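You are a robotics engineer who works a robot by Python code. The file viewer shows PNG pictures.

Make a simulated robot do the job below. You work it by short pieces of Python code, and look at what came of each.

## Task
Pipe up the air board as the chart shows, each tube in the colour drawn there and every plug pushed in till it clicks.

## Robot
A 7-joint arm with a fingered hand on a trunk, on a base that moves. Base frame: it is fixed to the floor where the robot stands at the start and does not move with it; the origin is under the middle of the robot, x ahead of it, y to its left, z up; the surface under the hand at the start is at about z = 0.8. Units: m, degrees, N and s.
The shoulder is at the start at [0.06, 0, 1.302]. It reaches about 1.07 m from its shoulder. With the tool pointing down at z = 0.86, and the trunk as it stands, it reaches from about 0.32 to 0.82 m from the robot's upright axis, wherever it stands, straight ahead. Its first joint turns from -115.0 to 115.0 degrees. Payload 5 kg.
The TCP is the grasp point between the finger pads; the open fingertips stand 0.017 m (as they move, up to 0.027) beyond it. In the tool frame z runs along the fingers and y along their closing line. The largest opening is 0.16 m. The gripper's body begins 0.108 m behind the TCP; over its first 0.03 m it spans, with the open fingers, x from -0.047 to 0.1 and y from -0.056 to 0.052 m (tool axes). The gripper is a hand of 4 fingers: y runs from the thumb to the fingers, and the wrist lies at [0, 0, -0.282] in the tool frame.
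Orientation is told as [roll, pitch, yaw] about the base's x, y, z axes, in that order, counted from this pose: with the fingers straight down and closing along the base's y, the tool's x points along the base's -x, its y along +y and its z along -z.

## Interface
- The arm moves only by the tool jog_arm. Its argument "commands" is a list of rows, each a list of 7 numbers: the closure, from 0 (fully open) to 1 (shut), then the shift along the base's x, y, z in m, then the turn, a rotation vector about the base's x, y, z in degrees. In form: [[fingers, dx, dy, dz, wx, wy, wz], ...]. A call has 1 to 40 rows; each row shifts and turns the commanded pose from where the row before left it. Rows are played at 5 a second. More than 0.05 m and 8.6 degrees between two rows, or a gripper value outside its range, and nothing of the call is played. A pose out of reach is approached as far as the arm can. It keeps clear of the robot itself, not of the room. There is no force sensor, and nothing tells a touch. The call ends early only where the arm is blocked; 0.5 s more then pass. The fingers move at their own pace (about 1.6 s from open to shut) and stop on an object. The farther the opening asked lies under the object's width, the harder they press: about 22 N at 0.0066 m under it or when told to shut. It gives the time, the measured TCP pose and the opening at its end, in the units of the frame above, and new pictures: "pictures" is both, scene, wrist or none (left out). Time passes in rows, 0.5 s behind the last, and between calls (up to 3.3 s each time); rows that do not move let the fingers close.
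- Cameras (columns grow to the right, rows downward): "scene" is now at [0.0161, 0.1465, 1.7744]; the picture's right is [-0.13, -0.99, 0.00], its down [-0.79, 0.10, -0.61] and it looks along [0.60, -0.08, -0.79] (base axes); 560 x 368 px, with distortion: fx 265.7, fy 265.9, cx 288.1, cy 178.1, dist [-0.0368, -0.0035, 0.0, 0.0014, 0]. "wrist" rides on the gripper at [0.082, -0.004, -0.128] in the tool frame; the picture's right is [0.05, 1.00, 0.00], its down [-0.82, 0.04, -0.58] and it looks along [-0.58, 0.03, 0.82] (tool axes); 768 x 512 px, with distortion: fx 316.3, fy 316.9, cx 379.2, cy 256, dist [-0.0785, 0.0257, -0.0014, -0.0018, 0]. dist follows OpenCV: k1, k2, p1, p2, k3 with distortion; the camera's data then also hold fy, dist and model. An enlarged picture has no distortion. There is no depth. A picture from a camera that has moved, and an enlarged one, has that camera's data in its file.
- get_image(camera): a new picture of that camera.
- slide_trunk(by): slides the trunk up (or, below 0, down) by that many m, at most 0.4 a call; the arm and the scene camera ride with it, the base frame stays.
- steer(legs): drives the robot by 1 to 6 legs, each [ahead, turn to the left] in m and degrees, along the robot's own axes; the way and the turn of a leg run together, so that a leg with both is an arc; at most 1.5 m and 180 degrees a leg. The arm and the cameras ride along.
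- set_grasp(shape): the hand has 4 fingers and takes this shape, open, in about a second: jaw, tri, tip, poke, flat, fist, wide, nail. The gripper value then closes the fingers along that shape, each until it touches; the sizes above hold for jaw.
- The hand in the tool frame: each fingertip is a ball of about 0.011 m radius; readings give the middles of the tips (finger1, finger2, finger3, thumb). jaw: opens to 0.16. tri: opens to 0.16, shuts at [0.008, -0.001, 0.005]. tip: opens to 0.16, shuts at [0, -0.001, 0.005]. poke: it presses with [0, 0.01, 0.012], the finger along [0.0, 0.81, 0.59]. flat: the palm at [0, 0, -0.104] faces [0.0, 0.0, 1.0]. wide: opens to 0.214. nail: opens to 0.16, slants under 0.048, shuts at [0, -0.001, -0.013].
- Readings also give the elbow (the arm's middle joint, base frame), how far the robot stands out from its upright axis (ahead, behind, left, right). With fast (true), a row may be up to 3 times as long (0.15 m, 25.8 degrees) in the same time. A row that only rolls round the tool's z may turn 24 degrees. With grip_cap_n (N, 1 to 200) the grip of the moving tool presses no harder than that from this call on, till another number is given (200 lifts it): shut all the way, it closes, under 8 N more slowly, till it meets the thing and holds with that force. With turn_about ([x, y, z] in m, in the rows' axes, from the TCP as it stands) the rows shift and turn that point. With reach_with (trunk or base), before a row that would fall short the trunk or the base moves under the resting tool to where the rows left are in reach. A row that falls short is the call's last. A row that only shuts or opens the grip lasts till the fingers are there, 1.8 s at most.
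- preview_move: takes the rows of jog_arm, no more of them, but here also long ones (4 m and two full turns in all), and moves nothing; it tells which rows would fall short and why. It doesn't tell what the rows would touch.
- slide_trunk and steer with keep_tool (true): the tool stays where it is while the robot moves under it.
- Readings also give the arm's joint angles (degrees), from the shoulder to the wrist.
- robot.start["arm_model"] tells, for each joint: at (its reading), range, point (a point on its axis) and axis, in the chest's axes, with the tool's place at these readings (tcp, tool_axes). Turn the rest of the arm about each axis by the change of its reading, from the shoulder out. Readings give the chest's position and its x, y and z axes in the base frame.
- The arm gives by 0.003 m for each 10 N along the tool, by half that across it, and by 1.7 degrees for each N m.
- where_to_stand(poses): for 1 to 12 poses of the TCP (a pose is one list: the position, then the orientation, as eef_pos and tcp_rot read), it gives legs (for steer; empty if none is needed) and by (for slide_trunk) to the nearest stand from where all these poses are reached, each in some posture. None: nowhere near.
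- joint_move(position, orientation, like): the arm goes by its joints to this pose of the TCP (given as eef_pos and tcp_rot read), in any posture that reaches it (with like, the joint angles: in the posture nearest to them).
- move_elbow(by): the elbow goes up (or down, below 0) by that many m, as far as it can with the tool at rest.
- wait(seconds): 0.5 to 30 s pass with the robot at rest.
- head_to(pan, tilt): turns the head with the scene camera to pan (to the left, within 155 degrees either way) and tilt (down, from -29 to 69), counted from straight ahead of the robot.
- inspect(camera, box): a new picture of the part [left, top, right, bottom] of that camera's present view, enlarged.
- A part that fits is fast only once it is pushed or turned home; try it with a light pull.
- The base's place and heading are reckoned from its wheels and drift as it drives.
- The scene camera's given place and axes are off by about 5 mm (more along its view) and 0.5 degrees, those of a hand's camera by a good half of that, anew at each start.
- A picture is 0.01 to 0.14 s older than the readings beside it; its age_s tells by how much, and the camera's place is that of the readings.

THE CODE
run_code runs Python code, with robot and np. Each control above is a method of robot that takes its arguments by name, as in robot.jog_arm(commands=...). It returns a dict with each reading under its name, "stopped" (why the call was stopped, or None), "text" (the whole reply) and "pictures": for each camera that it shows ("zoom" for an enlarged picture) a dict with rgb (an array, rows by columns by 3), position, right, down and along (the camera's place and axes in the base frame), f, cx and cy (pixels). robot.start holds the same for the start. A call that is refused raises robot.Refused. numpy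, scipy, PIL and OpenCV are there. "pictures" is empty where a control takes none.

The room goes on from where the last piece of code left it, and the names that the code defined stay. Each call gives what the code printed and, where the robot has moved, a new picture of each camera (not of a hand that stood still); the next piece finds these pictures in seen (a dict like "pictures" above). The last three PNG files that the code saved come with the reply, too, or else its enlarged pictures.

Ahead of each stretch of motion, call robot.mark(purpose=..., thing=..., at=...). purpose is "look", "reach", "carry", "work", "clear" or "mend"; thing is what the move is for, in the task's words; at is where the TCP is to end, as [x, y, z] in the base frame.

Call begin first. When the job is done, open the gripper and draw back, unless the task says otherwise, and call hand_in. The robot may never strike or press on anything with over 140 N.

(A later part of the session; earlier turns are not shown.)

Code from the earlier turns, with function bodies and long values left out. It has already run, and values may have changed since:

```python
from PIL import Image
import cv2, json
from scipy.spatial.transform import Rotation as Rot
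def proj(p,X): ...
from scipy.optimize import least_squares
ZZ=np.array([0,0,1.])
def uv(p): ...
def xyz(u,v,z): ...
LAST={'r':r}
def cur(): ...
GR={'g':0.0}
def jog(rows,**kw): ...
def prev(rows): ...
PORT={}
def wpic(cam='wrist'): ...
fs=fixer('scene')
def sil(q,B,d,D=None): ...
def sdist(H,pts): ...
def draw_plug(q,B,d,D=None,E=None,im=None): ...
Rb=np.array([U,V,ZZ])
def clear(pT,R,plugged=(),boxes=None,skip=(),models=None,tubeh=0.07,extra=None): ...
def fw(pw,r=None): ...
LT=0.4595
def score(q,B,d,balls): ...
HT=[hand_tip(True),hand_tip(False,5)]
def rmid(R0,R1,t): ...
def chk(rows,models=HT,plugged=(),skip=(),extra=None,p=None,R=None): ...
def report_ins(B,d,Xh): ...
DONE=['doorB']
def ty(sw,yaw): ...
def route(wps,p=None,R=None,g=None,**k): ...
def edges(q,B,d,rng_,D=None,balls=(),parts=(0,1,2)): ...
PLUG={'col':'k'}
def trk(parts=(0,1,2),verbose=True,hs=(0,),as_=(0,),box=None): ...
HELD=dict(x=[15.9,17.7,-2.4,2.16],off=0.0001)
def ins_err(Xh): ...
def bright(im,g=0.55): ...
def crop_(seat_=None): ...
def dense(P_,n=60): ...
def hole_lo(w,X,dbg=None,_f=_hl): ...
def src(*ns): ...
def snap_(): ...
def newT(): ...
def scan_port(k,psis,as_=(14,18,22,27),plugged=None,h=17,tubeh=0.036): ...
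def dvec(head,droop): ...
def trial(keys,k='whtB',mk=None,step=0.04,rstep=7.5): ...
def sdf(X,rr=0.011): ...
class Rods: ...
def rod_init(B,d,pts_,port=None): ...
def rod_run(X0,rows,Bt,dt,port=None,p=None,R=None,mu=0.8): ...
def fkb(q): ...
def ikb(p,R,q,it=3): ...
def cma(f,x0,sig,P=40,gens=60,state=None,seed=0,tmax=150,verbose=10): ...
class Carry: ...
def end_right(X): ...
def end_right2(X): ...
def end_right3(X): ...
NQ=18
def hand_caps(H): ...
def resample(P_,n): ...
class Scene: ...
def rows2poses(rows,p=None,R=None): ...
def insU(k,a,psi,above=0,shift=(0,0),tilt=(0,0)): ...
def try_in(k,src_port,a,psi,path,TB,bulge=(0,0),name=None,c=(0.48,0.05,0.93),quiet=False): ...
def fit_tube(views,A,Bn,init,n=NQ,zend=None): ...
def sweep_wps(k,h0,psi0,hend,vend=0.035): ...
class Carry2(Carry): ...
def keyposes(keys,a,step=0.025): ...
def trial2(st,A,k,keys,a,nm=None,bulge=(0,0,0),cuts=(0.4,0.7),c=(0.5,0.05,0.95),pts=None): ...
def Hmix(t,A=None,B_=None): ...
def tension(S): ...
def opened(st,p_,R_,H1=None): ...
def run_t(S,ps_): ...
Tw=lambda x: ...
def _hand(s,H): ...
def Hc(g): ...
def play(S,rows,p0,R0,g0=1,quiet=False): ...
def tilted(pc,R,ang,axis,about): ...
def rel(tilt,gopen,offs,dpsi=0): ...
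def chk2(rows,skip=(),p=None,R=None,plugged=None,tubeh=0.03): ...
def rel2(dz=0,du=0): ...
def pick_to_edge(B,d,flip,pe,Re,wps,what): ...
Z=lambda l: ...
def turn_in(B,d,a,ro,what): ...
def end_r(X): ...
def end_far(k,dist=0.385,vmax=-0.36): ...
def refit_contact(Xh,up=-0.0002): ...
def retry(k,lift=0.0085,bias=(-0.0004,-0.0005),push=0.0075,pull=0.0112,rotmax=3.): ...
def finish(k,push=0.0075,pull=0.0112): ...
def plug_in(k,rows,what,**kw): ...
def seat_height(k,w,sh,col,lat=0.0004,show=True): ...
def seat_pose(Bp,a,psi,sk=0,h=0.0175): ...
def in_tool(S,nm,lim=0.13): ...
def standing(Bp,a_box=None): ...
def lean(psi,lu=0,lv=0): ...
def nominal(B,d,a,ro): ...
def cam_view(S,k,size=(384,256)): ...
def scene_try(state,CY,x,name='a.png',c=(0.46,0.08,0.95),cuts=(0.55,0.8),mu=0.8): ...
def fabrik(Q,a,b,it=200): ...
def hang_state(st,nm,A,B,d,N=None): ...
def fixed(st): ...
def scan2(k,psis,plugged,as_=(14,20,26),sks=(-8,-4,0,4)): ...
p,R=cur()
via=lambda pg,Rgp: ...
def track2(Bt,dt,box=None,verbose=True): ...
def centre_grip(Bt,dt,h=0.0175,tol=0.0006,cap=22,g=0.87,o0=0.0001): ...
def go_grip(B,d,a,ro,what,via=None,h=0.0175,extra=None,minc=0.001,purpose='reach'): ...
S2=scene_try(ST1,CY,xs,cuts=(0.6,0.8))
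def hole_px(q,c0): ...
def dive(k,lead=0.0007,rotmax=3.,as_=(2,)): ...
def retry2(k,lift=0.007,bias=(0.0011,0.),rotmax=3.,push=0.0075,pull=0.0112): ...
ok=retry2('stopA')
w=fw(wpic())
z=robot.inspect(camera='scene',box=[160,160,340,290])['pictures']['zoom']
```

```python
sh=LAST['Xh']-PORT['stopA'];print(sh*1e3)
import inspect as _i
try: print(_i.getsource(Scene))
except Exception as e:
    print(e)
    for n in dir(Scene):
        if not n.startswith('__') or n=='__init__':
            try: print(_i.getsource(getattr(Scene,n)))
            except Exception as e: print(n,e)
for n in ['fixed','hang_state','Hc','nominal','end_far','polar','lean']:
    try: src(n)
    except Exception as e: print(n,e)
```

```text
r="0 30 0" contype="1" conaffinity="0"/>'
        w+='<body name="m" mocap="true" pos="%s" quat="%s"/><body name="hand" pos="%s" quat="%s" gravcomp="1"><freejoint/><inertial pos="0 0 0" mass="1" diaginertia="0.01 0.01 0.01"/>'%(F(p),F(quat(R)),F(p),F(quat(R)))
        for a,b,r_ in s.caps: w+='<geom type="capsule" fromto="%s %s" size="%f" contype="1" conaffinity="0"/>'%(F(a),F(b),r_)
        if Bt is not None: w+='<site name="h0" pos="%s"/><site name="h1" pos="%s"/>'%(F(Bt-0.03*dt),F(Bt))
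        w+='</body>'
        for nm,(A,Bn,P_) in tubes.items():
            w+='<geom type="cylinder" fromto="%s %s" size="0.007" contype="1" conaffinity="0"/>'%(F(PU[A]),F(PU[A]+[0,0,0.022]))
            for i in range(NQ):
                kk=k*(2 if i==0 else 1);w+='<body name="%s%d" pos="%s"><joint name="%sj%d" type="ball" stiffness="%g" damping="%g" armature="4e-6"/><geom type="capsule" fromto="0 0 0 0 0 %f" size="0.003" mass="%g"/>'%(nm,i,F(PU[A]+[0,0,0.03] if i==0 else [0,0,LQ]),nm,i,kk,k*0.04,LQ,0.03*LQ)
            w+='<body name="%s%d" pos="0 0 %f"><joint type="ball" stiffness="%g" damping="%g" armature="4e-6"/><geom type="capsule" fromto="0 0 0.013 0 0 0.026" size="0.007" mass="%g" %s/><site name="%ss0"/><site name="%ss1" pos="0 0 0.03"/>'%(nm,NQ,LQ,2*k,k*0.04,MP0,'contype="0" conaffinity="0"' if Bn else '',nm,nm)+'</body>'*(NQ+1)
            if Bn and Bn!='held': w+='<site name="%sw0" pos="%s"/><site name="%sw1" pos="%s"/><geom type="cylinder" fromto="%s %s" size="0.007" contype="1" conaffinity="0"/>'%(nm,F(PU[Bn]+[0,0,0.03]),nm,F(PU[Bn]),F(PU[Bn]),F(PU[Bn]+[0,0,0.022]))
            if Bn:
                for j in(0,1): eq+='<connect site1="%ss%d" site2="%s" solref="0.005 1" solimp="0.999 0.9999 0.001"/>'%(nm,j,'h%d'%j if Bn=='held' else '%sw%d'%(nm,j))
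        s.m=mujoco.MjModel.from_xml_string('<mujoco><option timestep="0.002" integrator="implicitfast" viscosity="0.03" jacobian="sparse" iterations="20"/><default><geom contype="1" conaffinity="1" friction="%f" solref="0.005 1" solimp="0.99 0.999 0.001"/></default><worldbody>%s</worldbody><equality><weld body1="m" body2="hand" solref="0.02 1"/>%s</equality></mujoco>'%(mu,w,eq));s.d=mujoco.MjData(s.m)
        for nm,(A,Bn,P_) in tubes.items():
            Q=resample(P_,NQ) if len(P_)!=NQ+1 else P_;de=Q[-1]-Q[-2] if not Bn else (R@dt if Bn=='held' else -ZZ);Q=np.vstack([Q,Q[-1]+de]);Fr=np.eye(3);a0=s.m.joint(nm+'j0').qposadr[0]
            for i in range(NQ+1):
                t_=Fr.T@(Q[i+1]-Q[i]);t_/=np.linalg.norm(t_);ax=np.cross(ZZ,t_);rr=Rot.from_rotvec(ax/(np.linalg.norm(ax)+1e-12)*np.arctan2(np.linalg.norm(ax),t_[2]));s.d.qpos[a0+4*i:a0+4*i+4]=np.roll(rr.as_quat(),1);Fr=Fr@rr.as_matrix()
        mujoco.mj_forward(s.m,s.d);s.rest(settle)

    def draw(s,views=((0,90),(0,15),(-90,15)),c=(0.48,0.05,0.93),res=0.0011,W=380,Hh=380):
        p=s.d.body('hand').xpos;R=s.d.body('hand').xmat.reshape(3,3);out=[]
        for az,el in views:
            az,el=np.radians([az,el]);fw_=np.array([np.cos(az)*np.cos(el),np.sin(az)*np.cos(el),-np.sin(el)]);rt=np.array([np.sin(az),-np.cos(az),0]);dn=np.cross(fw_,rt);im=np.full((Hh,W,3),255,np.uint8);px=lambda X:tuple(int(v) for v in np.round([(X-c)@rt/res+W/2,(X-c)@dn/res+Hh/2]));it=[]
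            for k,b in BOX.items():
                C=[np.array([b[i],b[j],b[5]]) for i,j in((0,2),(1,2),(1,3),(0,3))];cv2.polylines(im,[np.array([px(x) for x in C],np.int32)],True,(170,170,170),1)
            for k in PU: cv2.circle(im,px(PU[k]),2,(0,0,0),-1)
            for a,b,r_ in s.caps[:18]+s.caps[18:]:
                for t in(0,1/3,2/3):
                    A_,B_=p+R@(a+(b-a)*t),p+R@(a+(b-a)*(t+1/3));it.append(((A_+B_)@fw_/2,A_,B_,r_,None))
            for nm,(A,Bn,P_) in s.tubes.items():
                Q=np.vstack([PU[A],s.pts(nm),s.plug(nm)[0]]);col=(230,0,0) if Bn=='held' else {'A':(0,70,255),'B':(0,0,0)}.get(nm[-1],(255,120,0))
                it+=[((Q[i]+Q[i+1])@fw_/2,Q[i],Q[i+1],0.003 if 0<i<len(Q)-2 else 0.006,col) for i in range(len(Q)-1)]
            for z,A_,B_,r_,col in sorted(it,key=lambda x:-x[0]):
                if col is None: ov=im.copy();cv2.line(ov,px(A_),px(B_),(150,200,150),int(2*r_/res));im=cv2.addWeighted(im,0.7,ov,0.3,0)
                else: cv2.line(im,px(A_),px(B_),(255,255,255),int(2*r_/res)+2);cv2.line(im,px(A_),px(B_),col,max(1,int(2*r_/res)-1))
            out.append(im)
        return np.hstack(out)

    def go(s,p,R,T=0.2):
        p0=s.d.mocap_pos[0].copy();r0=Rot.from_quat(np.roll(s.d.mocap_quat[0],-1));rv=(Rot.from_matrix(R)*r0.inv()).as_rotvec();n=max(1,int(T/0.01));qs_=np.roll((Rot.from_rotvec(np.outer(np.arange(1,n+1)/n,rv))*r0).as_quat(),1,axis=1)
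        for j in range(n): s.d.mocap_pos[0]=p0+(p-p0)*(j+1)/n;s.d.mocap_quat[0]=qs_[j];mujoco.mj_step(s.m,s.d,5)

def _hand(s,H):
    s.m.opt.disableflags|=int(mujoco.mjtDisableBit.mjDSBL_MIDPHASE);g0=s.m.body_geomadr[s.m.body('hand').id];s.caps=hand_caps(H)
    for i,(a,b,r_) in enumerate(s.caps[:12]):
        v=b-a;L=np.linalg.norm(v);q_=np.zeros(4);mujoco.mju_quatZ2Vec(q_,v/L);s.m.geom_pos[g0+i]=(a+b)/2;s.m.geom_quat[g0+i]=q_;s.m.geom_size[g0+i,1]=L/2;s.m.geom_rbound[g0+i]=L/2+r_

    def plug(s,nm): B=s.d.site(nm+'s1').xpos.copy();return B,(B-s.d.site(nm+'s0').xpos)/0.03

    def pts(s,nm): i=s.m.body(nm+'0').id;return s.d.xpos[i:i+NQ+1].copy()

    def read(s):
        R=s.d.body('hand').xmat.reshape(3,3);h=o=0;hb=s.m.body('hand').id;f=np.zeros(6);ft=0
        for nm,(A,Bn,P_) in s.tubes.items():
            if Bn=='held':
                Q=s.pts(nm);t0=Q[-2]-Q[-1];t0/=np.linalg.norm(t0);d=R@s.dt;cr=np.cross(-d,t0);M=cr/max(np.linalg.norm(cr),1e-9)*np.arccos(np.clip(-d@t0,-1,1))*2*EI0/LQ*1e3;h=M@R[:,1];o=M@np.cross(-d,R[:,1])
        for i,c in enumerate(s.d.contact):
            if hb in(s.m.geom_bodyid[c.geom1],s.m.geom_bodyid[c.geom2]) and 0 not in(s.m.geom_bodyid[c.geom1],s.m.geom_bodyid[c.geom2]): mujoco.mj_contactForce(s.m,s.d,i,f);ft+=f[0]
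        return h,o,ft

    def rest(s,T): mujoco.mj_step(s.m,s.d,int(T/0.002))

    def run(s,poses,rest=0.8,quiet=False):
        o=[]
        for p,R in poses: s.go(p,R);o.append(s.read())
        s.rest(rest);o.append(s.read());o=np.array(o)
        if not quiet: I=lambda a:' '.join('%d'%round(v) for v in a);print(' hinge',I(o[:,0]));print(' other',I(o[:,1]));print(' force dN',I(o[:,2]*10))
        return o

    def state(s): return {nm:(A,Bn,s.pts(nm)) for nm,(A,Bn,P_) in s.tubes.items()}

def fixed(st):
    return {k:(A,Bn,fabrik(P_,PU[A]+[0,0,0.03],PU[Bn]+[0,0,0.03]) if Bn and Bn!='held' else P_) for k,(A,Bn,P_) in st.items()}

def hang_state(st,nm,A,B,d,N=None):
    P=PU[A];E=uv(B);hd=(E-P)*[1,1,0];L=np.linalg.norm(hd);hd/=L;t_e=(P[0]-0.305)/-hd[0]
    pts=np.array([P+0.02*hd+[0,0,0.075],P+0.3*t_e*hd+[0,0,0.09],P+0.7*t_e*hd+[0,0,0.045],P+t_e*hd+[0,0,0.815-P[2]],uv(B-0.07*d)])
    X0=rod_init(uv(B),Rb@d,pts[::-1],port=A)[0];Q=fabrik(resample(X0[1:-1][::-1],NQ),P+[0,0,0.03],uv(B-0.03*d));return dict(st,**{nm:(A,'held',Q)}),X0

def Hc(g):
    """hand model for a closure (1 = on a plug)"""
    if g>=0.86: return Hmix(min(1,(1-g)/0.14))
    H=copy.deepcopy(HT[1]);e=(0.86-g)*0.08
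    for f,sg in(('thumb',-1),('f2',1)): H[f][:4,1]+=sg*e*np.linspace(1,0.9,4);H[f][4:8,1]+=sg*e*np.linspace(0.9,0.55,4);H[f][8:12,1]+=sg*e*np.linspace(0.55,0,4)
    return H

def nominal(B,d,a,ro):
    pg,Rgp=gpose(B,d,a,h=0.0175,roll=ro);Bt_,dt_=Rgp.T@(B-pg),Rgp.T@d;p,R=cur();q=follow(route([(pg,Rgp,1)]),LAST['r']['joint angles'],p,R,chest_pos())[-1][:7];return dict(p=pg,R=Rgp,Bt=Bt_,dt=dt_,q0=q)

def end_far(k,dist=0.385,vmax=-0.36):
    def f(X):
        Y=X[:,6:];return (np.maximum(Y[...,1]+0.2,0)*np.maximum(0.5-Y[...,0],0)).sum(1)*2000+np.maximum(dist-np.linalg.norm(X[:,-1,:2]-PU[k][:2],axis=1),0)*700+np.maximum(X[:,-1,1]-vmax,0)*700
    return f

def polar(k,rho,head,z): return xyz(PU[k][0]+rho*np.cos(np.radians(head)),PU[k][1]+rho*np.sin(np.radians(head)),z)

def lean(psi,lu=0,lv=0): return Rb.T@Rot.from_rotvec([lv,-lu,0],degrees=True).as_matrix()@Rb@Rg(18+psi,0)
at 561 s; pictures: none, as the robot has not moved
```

```python
sh=LAST['Xh']-PORT['stopA'];print(sh*1e3)
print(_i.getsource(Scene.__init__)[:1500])
st=S2.state();print({k:(a,b) for k,(a,b,_) in st.items()})
try:
    im=seat_height('viceA',w,sh,'blue');Image.fromarray(im).save('a.png')
except Exception as e: print('err',e)
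print(PLUG)
p,R=cur();print(uv(p),ty(R) if 'ty' in globals() else '')
```

```text
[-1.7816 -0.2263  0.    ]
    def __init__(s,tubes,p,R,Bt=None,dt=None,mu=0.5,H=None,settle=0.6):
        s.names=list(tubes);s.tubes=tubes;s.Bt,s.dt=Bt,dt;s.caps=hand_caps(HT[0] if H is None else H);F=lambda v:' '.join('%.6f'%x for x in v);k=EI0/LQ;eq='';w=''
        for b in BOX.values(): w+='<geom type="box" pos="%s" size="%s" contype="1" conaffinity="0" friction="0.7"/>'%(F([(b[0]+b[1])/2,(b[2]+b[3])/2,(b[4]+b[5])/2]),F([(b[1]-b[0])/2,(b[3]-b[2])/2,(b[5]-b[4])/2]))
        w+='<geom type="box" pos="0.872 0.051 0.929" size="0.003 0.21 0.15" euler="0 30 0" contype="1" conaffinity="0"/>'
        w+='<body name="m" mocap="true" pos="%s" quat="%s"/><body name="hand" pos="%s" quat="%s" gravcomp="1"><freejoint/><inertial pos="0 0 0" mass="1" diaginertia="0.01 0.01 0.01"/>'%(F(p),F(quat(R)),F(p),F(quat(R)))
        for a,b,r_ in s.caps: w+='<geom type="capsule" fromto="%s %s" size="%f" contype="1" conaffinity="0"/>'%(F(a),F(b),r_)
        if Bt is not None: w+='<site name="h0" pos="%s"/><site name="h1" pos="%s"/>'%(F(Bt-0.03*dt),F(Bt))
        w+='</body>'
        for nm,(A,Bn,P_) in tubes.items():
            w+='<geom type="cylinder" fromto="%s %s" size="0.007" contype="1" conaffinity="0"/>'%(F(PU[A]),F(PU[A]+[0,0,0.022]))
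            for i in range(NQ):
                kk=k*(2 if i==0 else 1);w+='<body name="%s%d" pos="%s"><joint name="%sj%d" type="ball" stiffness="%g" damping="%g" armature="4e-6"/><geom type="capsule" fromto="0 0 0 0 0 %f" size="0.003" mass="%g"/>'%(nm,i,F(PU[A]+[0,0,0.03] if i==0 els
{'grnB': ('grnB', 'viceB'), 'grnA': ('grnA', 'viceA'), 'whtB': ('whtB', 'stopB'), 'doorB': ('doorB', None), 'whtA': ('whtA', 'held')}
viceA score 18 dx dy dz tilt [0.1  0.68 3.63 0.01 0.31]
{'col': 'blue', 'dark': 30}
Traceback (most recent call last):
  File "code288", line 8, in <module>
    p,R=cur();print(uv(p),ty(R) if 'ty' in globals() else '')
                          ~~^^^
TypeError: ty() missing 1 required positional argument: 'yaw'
at 561 s; pictures: a.png
```

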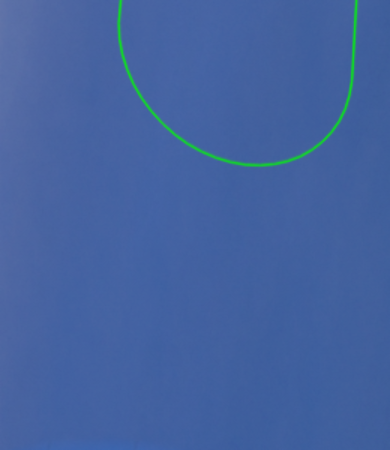

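```python
def seat_height2(k,box,sh,col,lat=0.002):
    PLUG['col']=col;X=PORT[k]+sh;q=fw(robot.inspect(camera='wrist',box=box)['pictures']['zoom']);best=None
    for h0 in(0,0.002,0.004):
      for dx in(-1,1):
        x=np.array([dx,0,h0*1e3,0,0.]);W=lambda x:(X+x[:3]*1e-3,Rot.from_rotvec([x[3],x[4],0],degrees=True).apply(-ZZ))
        for rg in(0.002,0.001,0.0005,0.0003):
            E_=edges(q,*W(x),rg,None,(),(1,2))
            def f(y):
                Hs=sil(q,*W(y));r_=np.concatenate([sdist(Hs[j],p_) for j,p_ in E_ if len(p_)]);return np.r_[np.sign(r_)*np.sqrt(np.log1p(r_**2)),y[:2]/(lat*1e3)*2,y[3:]/1.0*3]
            x=least_squares(f,x+1e-3).x
        s=score(q,*W(x),());print(h0,dx,round(s),x.round(2))
        if best is None or s>best[0]: best=(s,x)
    s,x=best;return draw_plug(q,*W(x),im=bright(q['rgb'],0.65))
im=seat_height2('viceA',[170,0,470,200],sh,'blue');Image.fromarray(im).save('a.png')
print(PORT['viceA'],PORT['stopA'],HELD['B'])
```

```text
0 -1 79 [0.4  0.99 3.58 1.8  1.29]
0 1 79 [0.4  0.99 3.58 1.8  1.29]
0.002 -1 79 [0.4  0.99 3.58 1.8  1.29]
0.002 1 79 [0.4  0.99 3.57 1.8  1.3 ]
0.004 -1 80 [0.4  0.99 3.57 1.8  1.31]
0.004 1 79 [0.4  0.99 3.57 1.8  1.3 ]
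[0.2841 0.351  0.8509] [0.3745 0.3795 0.8509] [0.3721 0.3803 0.8511]
at 561 s; pictures: a.png
```

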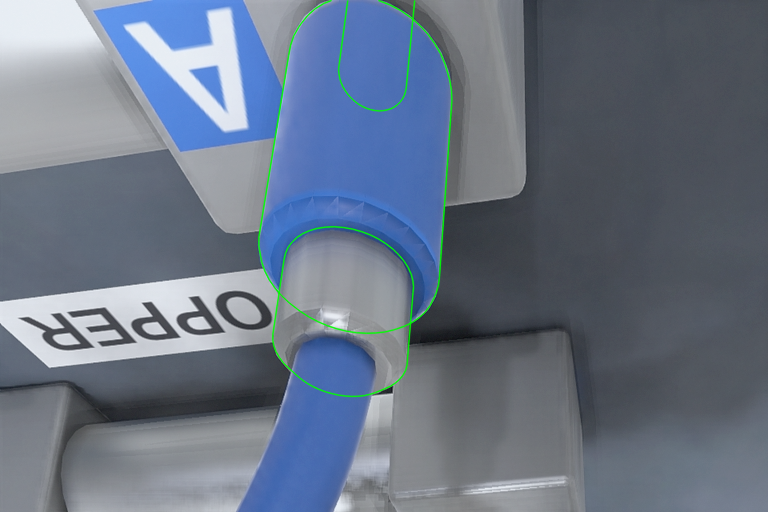

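```python
ims=[]
for k,c in(('stopB','black'),('whtA','blue'),('grnA','blue')):
    try: ims.append(seat_height(k,w,sh,c))
    except Exception as e: print(k,e)
Image.fromarray(np.hstack(ims)).save('a.png')
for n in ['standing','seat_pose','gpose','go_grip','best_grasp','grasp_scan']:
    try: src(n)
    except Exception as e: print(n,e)
```

```text
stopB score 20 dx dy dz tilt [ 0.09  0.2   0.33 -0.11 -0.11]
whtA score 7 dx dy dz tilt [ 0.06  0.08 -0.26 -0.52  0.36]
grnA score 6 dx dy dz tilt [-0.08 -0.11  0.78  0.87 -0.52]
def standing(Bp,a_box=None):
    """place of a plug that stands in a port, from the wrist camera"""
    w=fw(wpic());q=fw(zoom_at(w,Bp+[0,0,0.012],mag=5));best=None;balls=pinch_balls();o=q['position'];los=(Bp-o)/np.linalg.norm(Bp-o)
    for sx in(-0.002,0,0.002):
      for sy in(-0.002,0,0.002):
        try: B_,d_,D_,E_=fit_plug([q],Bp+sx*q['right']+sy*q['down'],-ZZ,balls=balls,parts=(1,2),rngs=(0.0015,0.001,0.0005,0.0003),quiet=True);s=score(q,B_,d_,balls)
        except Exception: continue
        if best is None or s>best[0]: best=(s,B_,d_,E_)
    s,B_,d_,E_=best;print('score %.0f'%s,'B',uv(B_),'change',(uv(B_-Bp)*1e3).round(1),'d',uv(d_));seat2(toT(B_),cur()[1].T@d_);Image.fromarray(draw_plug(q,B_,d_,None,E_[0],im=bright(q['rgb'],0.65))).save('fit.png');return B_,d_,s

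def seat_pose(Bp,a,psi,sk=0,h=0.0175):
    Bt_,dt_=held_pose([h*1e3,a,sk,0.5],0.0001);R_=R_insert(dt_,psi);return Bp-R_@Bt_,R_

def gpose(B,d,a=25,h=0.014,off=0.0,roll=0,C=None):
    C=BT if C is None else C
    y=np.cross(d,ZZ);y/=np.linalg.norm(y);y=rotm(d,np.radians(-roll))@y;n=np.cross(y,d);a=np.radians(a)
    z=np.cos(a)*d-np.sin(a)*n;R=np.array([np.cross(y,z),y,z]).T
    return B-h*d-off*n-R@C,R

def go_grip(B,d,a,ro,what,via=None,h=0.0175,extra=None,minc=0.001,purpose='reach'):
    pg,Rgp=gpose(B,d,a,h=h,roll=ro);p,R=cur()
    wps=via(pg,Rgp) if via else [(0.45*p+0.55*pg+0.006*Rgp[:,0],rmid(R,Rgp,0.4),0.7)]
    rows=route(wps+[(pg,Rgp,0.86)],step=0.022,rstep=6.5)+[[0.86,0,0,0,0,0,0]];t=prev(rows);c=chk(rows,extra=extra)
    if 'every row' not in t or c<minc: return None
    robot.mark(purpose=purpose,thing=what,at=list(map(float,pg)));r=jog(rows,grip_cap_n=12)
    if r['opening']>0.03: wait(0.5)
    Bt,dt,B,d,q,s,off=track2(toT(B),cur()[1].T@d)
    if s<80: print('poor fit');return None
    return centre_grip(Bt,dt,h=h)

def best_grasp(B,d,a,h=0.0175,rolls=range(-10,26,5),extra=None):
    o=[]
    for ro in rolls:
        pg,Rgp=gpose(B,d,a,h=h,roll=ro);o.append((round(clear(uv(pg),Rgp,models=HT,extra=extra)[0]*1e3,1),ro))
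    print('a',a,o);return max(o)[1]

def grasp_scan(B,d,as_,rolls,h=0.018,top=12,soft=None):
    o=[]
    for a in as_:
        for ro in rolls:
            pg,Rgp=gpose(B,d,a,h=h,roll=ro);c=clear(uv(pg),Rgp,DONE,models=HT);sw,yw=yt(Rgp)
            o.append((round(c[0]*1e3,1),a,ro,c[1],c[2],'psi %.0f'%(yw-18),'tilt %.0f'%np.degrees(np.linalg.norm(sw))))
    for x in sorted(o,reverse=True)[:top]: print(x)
at 561 s; pictures: a.png
```

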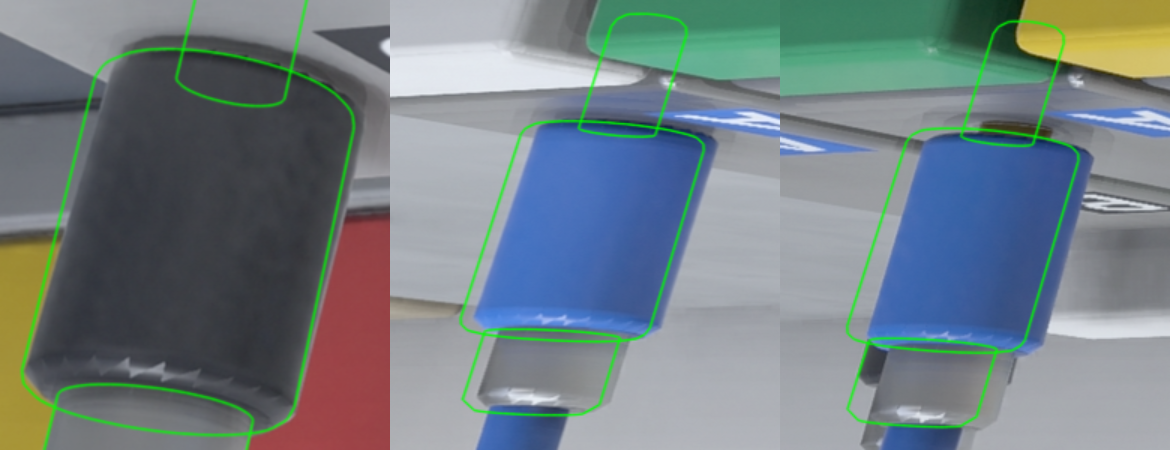

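```python
st=S2.state();st['whtA']=('whtA','stopA',st['whtA'][2]);st=fixed(st);print(LT,NQ)
def show_state(st,pics,name='a.png',scale=None):
    out=[]
    for q in pics:
        im=bright(q['rgb'],0.8).copy();s_=1100/im.shape[1];im=cv2.resize(im,None,fx=s_,fy=s_,interpolation=cv2.INTER_CUBIC)
        for j,(nm,(A,Bn,P_)) in enumerate(st.items()):
            col=[(255,0,0),(0,200,0),(255,0,255),(255,160,0),(0,220,220),(255,255,0),(255,120,120),(120,255,120),(255,255,255)][j%9]
            for i,X in enumerate(dense(P_,45)):
                Xb=Rb.T@X
                if (Xb-q['position'])@q['along']>0.02:
                    c=proj(q,Xb)*s_
                    if abs(c[0])<5000 and abs(c[1])<5000: cv2.circle(im,(int(c[0]),int(c[1])),2,col,-1)
            cv2.putText(im,nm,(5,18+18*j),0,0.55,col,2)
        out.append(im)
    Image.fromarray(np.vstack(out)).save(name)
zs=fs(robot.inspect(camera='scene',box=[180,165,320,257])['pictures']['zoom'])
show_state(st,[zs,w])
```

```text
0.4595 18
at 561 s; pictures: a.png
```

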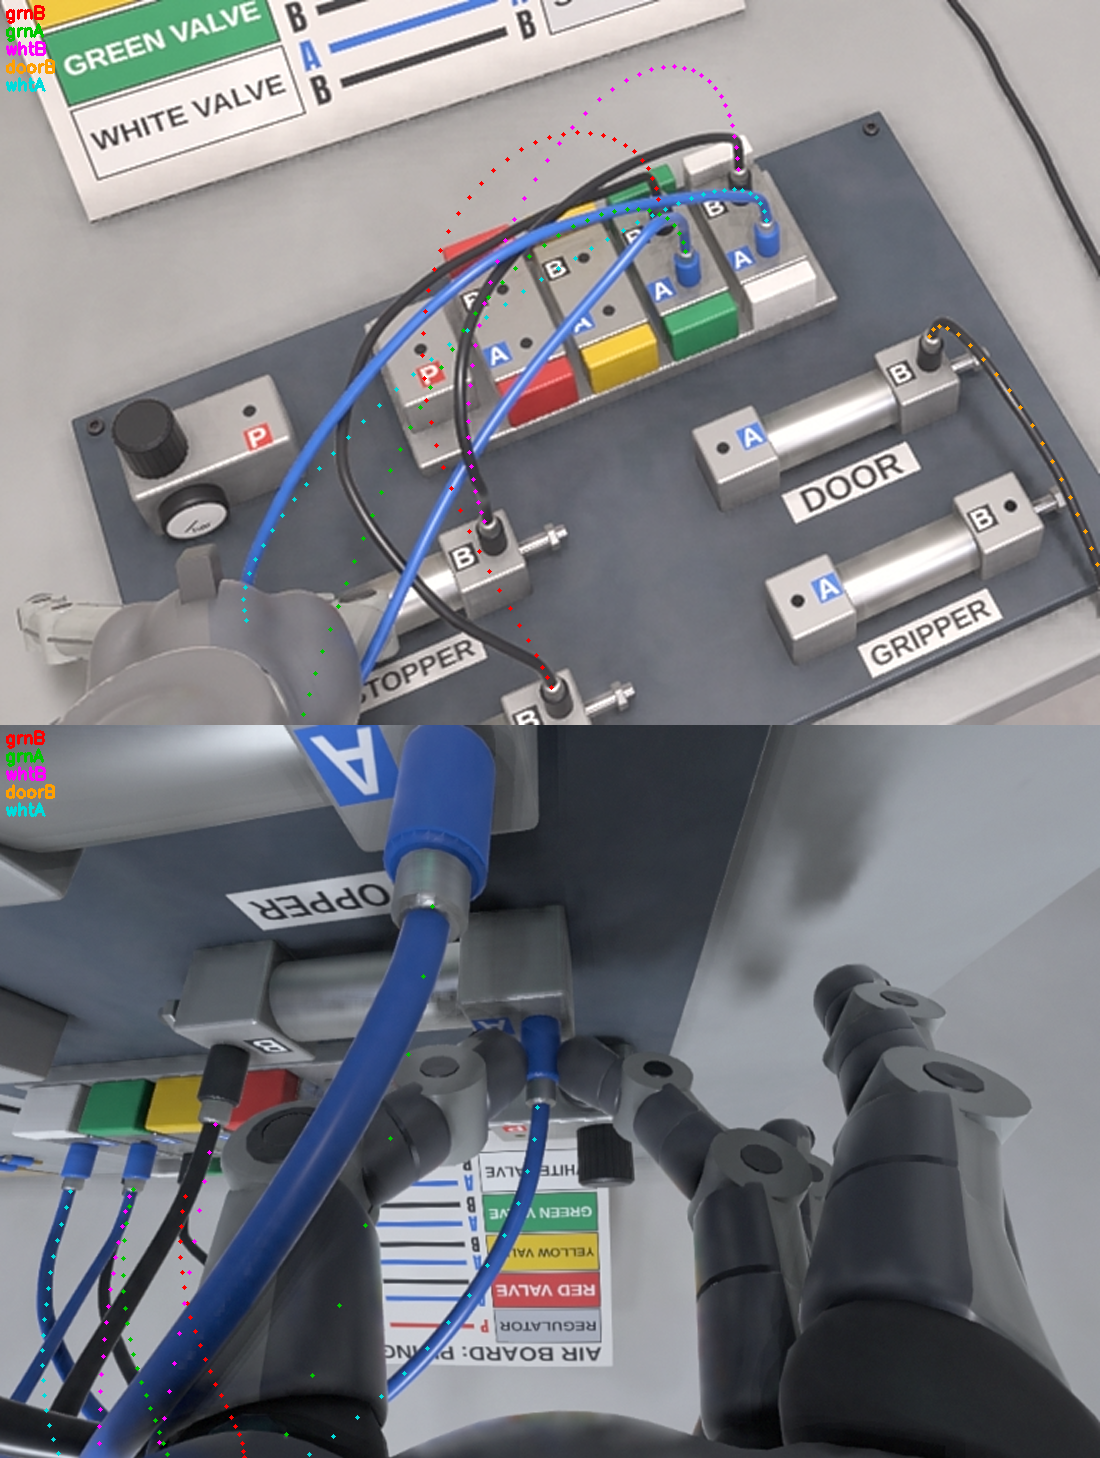

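```python
sS=1100/560;sW=1100/768
def S_(l): return [(x/sS,y/sS) for x,y in l]
def W_(l): return [(x/sW,(y-723)/sW) for x,y in l]
pk={'whtA':([(768,215),(755,197),(720,195),(680,200),(620,210),(560,228),(500,258),(440,305),(380,370),(320,440),(280,505),(255,555),(247,580)],[(70,1195),(55,1250),(47,1300),(55,1350),(80,1395),(100,1415),(541,1110),(535,1170),(510,1230),(470,1300),(430,1355),(392,1395)]),
'grnA':([(686,245),(680,220),(660,222),(630,255),(580,320),(520,390),(470,455),(430,530),(400,590),(370,660)],[(425,930),(400,1010),(350,1100),(290,1190),(220,1280),(160,1360),(100,1440),(133,1195),(120,1235),(90,1280),(50,1340),(15,1390)]),
'whtB':([(740,170),(738,145),(715,138),(670,148),(620,172),(570,200),(520,245),(485,295),(465,360),(462,430),(475,490),(487,520)],[(213,1130),(190,1200),(150,1270),(110,1335),(65,1405),(115,1260),(104,1300),(112,1345),(135,1380)]),
'grnB':([(660,205),(652,182),(625,182),(590,195),(460,265),(410,300),(370,340),(347,400),(343,470),(370,530),(410,575),(470,625),(530,660),(553,685)],[(185,1200),(188,1240),(205,1260),(10,1412),(70,1428)])}
st2=dict(st)
for nm,(a,b) in pk.items():
    A,Bn,P_=st[nm];Q=fit_tube([(zs,S_(a)),(w,W_(b))],A,Bn,P_);st2[nm]=(A,Bn,Q);print(nm,'top',Q[Q[:,2].argmax()].round(3))
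show_state(st2,[zs,w])
p,R=cur();S=Scene(fixed(st2),uv(p),Rb@R,settle=0.002);a=S.draw(c=(0.46,0.12,0.95));S.rest(1.0);b=S.draw(c=(0.46,0.12,0.95));print(tension(S));Image.fromarray(np.vstack([a,b])).save('b.png')
```

```text
fit cost 5.6
whtA top [0.524 0.089 1.015]
fit cost 21.6
grnA top [0.46  0.105 0.995]
fit cost 18.1
whtB top [0.508 0.07  1.049]
fit cost 16.4
grnB top [0.489 0.174 0.978]
{'grnB': 0.2, 'grnA': 0.2, 'whtB': 0.2, 'whtA': 0.1}
at 561 s; pictures: a.png, b.png
```

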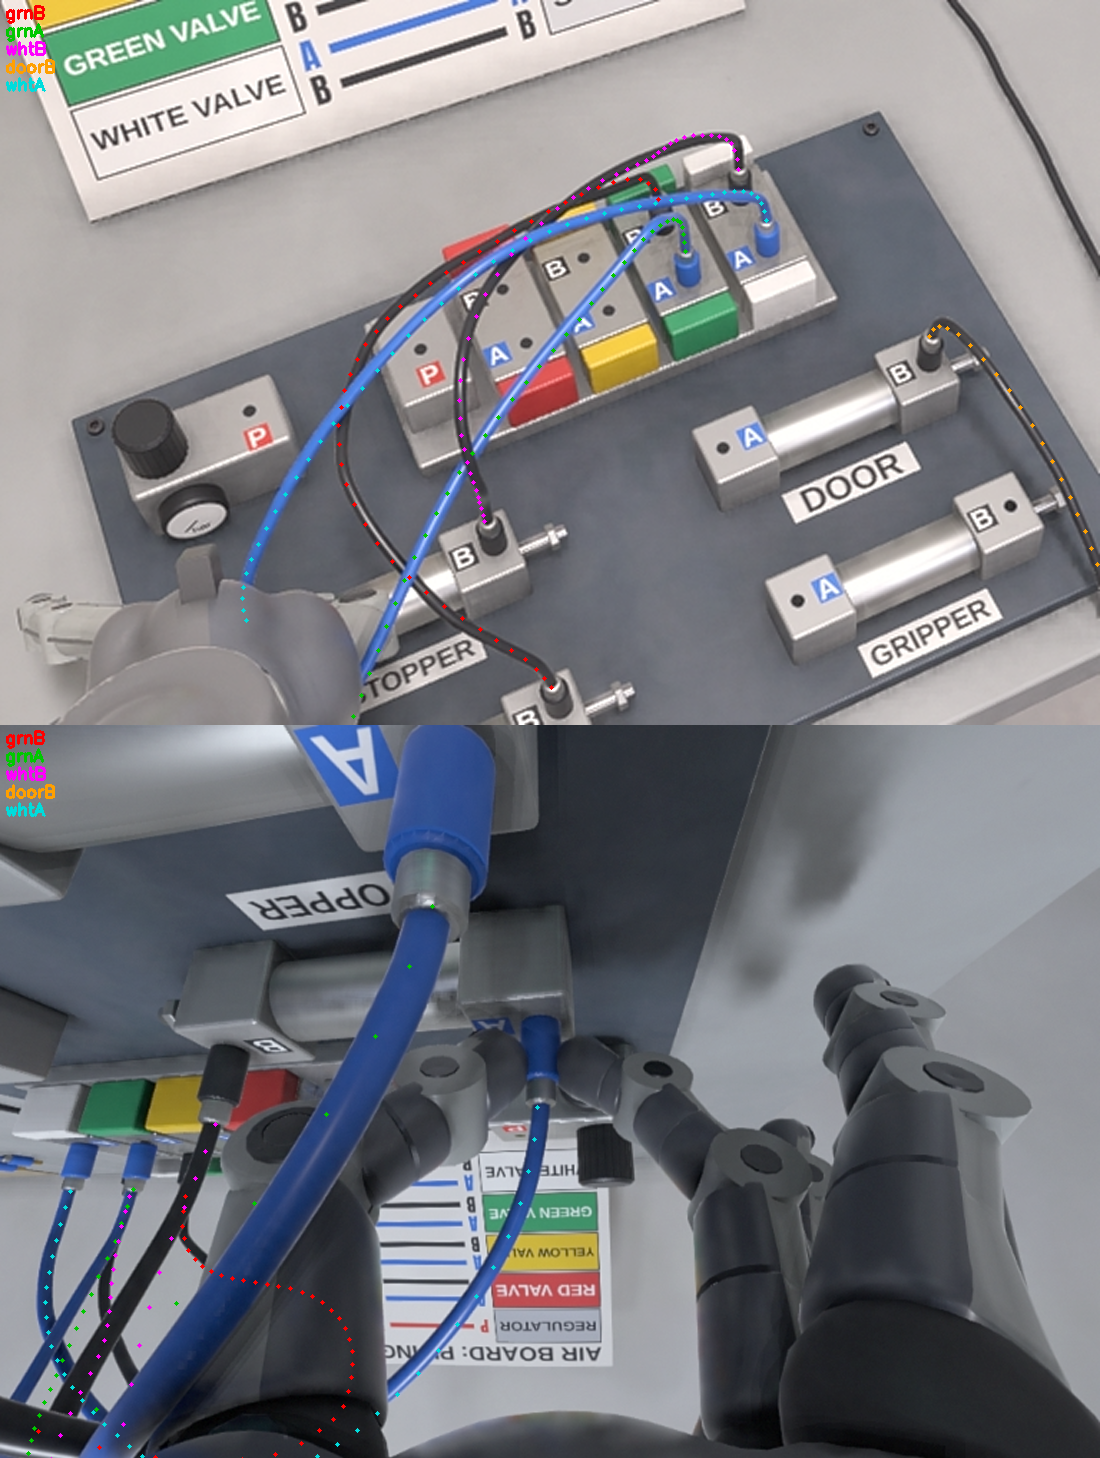

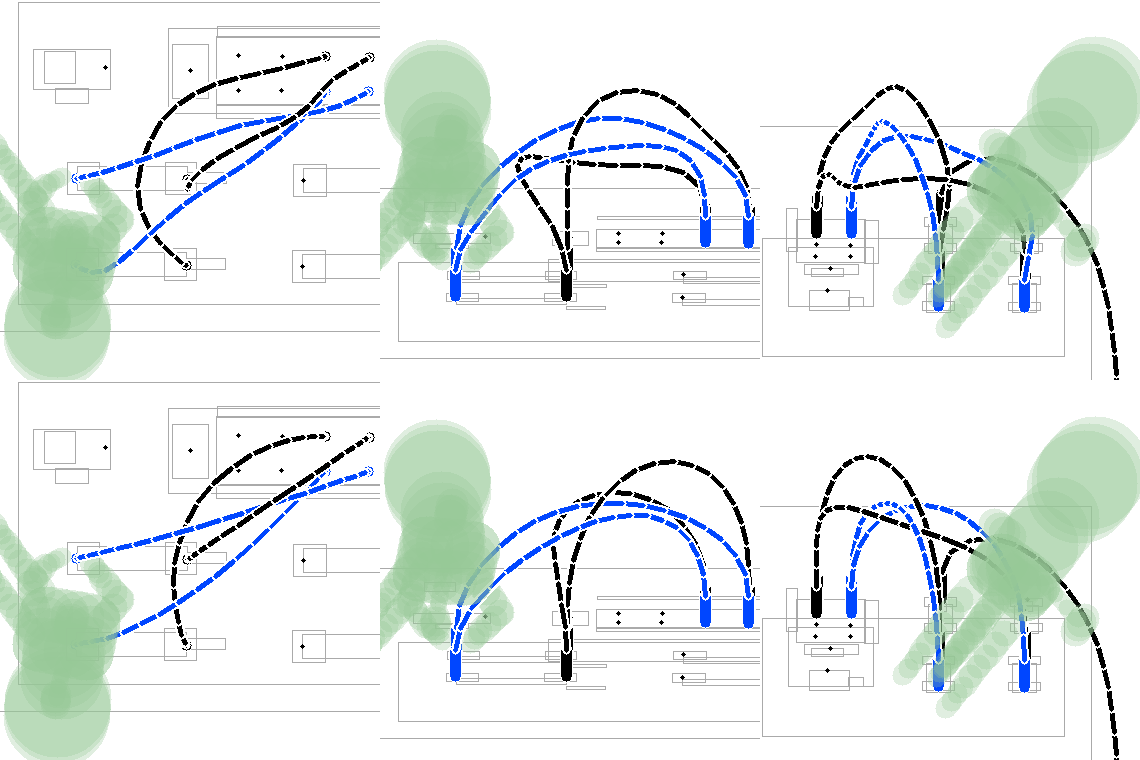

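```python
p,R=cur();Bp=PORT['viceA']+sh+np.array([0.0004,0.001,0.0036])
pg,Rgp=seat_pose(Bp,28,-40)
print(uv(pg),clear(uv(pg),Rgp,[k for k in DONE if k!='viceA'],models=HT))
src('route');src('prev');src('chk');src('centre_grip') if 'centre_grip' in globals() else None
p0=p+[0,0,-0.004]
w1=p0-0.04*R[:,2]+xyz(0,0.002,0);w2=w1+xyz(-0.02,0.045,0.02);w3=pg-0.045*Rgp[:,2]+xyz(0,0.02,0.015);w4=pg-0.03*Rgp[:,2]
print(uv(w1),uv(w2),uv(w3),uv(w4))
```

```text
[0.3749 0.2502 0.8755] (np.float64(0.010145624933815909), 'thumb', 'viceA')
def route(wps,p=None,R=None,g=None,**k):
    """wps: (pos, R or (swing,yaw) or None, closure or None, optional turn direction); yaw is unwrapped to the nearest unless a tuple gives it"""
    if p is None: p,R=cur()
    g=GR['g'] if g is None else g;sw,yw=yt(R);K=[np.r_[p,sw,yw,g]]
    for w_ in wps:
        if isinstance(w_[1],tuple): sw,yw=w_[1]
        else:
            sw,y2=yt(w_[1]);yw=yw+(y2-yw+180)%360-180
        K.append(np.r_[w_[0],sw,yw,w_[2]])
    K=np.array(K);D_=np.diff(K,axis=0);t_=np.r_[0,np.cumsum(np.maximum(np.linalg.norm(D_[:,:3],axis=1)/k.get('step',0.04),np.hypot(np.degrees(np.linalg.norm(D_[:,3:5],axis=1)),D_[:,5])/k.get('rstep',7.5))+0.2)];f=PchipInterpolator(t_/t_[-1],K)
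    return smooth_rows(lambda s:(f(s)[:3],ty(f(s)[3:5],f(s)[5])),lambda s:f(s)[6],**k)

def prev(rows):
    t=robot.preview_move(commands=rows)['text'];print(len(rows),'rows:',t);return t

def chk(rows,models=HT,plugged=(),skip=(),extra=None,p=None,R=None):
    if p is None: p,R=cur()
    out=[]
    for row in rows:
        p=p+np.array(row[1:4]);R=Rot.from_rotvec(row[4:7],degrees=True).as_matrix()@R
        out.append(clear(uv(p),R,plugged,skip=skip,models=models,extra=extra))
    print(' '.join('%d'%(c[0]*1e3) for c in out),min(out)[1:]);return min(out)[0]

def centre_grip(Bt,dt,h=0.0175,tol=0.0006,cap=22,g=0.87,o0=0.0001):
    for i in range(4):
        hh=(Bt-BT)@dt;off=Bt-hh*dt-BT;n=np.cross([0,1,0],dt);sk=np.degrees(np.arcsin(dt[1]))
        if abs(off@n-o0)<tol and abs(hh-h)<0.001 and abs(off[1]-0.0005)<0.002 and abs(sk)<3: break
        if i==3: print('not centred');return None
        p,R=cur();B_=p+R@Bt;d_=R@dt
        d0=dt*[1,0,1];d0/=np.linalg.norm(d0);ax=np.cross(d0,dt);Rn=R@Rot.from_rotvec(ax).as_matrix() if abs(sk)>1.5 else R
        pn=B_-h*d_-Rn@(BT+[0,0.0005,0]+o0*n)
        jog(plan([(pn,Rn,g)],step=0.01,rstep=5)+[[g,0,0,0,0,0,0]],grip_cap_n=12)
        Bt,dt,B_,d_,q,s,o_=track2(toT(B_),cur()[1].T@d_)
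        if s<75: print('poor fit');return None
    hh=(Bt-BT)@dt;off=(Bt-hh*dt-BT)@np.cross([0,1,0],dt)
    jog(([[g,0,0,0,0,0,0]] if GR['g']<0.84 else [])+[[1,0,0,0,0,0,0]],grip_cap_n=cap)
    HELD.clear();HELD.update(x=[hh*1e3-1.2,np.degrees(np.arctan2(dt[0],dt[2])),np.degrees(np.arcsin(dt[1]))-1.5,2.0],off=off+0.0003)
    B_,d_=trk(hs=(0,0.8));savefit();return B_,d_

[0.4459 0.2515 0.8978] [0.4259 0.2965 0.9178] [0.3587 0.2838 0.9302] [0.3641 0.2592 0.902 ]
at 561 s; pictures: none, as the robot has not moved
```

```python
w1=p0-0.038*R[:,2]+xyz(0,0.003,0);w2=xyz(0.415,0.29,0.92);w3=xyz(0.362,0.283,0.915);w4=pg-0.022*Rgp[:,2]+xyz(0,0.002,0)
rows=[[0.86,0,0,-0.004,0,0,0]]+route([(w1,R,0.84),(w2,rmid(R,Rgp,0.3),0.82),(w3,rmid(R,Rgp,0.85),0.82),(w4,Rgp,0.84)],p=p0,R=R,g=0.86,step=0.02,rstep=6) if False else None
import inspect as _i
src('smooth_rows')
```

```text
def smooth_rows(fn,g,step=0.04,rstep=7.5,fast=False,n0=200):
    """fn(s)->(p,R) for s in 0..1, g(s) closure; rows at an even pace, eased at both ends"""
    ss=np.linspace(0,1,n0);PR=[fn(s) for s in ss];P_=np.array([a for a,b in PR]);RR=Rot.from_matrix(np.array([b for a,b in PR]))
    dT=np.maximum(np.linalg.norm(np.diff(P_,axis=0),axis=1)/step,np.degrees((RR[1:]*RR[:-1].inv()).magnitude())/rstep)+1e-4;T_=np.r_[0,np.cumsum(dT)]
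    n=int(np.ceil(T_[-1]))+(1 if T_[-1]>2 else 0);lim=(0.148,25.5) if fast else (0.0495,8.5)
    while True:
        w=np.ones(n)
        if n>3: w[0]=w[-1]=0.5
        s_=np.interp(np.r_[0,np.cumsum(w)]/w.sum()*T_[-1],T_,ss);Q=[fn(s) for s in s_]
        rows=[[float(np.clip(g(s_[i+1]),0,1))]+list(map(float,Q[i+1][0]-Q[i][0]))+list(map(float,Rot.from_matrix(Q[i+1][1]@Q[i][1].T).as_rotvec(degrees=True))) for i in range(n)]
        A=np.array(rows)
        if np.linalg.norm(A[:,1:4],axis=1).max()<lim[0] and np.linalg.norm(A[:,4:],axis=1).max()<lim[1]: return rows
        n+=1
at 561 s; pictures: none, as the robot has not moved
```

```python
rows=[[0.86,0,0,-0.004,0,0,0]]+route([(w1,R,0.84),(w2,rmid(R,Rgp,0.3),0.82),(w3,rmid(R,Rgp,0.85),0.82),(w4,Rgp,0.84)],p=p0,R=R,g=0.86,step=0.02,rstep=6)
prev(rows);chk(rows,plugged=DONE)
S=Scene(fixed(st2),uv(p),Rb@R,settle=0.3,mu=0.8);ims=[];pp,RR=p,R;g0=1
for a,b in((0,4),(4,7),(7,len(rows))):
    play(S,rows[a:b],pp,RR,g0);g0=rows[b-1][0];pu_,Ru_=rows2poses(rows[a:b],pp,RR)[-1];pp,RR=Rb.T@pu_,Rb.T@Ru_;ims.append(S.draw(c=(0.44,0.2,0.95)))
Image.fromarray(np.vstack(ims)).save('a.png')
```

```text
12 rows: every row is in reach
fingertips at the last pose, as now bent (base frame): [[0.281, 0.456, 0.879], [0.276, 0.371, 0.892], [0.33, 0.436, 0.908], [0.263, 0.342, 0.895]]
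-2 -1 7 18 17 8 7 8 14 17 9 6 ('thumb', 'plug stopA')
 tension 0.4 0.2 0.2 0.2
 tension 0.2 0.3 0.2
 tension 0.2 0.2 0.2 0.2 0.2
at 561 s; pictures: scene, wrist, a.png
```

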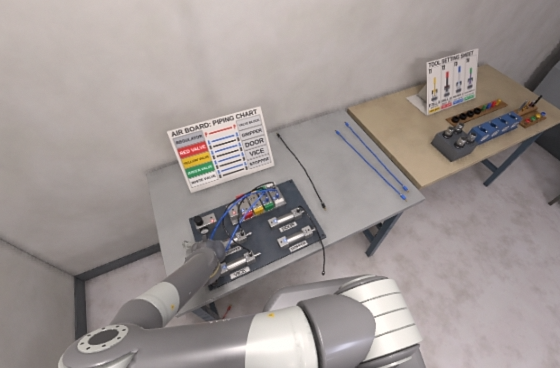

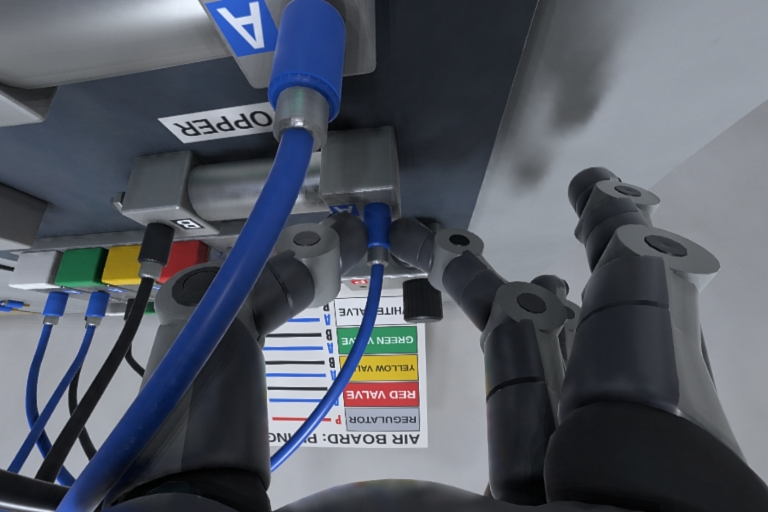

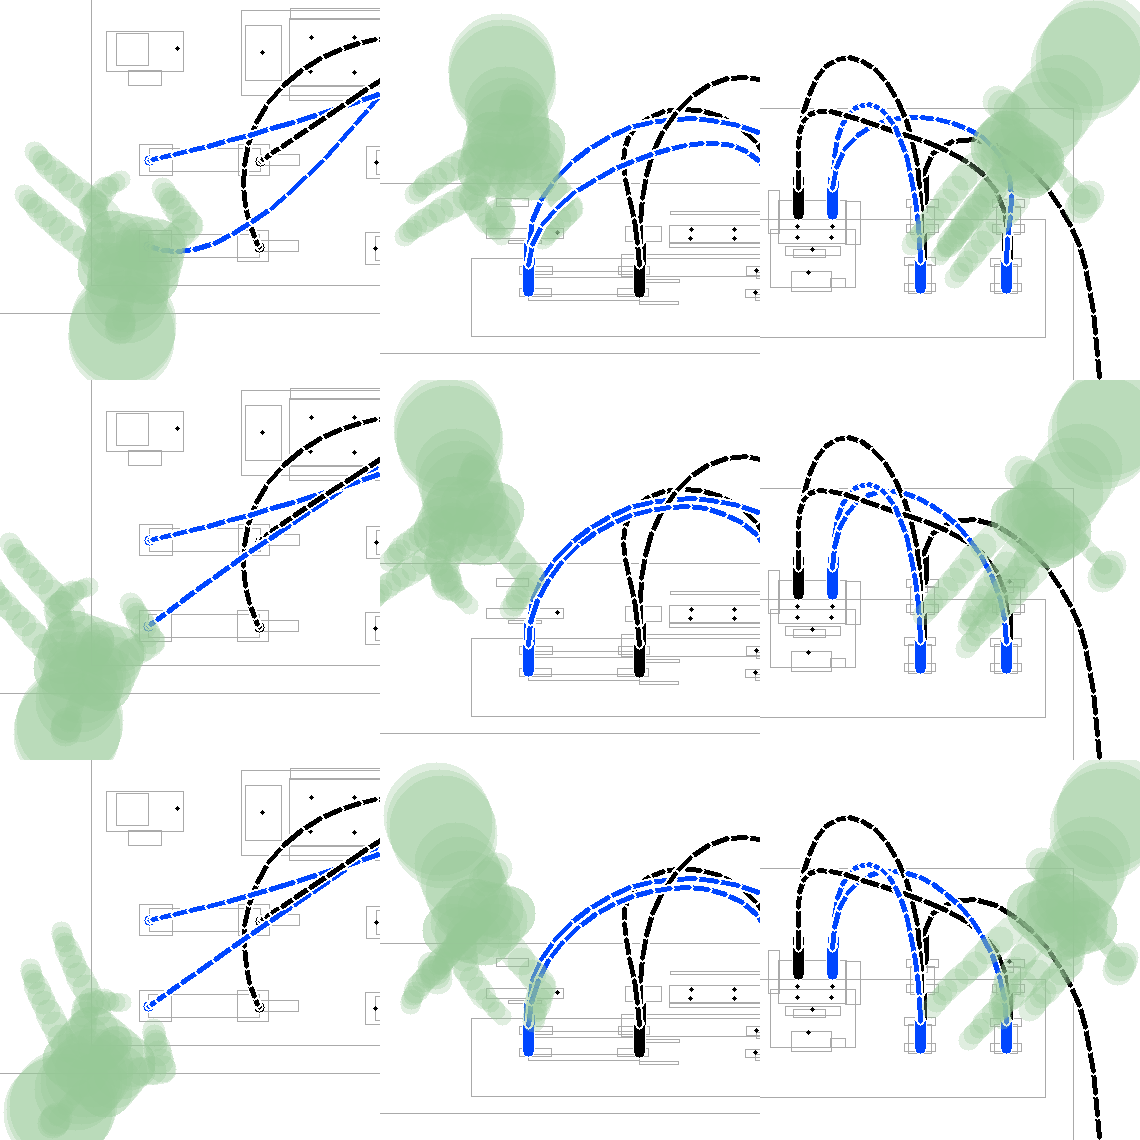

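```python
w2=xyz(0.414,0.298,0.92);w3=xyz(0.357,0.288,0.914)
rows=[[0.86,0,0,-0.004,0,0,0]]+route([(w1,R,0.84),(w2,rmid(R,Rgp,0.3),0.82),(w3,rmid(R,Rgp,0.85),0.82),(w4,Rgp,0.84)],p=p0,R=R,g=0.86,step=0.02,rstep=6)
robot.mark(purpose='mend',thing='go from the stopper A plug to the loosened vice A plug',at=list(map(float,w4)))
r=jog(rows,grip_cap_n=22);print(r['stopped'],uv(cur()[0]),uv(w4),r['joint angles'])
PLUG['col']='blue';Bs,ds,s_=standing(Bp)
w=fw(wpic());Image.fromarray(seat_height('stopA',w,sh,'blue')).save('a.png')
```

```text
t 564.3 stop None uvz [0.3676 0.2573 0.8978] rot [0.1, -28.2, -22.1] open 0.025 q [-96.6, 64.8, -30.2, 115.0, -4.6, 11.9, 11.8] chest [-0.0766, 0.002, 1.3582]
None [0.3676 0.2573 0.8978] [0.3669 0.2588 0.8949] [-96.6, 64.8, -30.2, 115.0, -4.6, 11.9, 11.8]
score 94 B [0.3805 0.246  0.8541] change [ 2.9 -1.3 -0.4] d [-0.0264  0.0546 -0.9982]
a 31.4 skew 1.3 h 39.4 offset [-13.   -0.3   8. ]
stopA score 7 dx dy dz tilt [ 0.01  0.08  1.4  -0.39  0.1 ]
at 564 s; pictures: scene, wrist, fit.png, a.png
```

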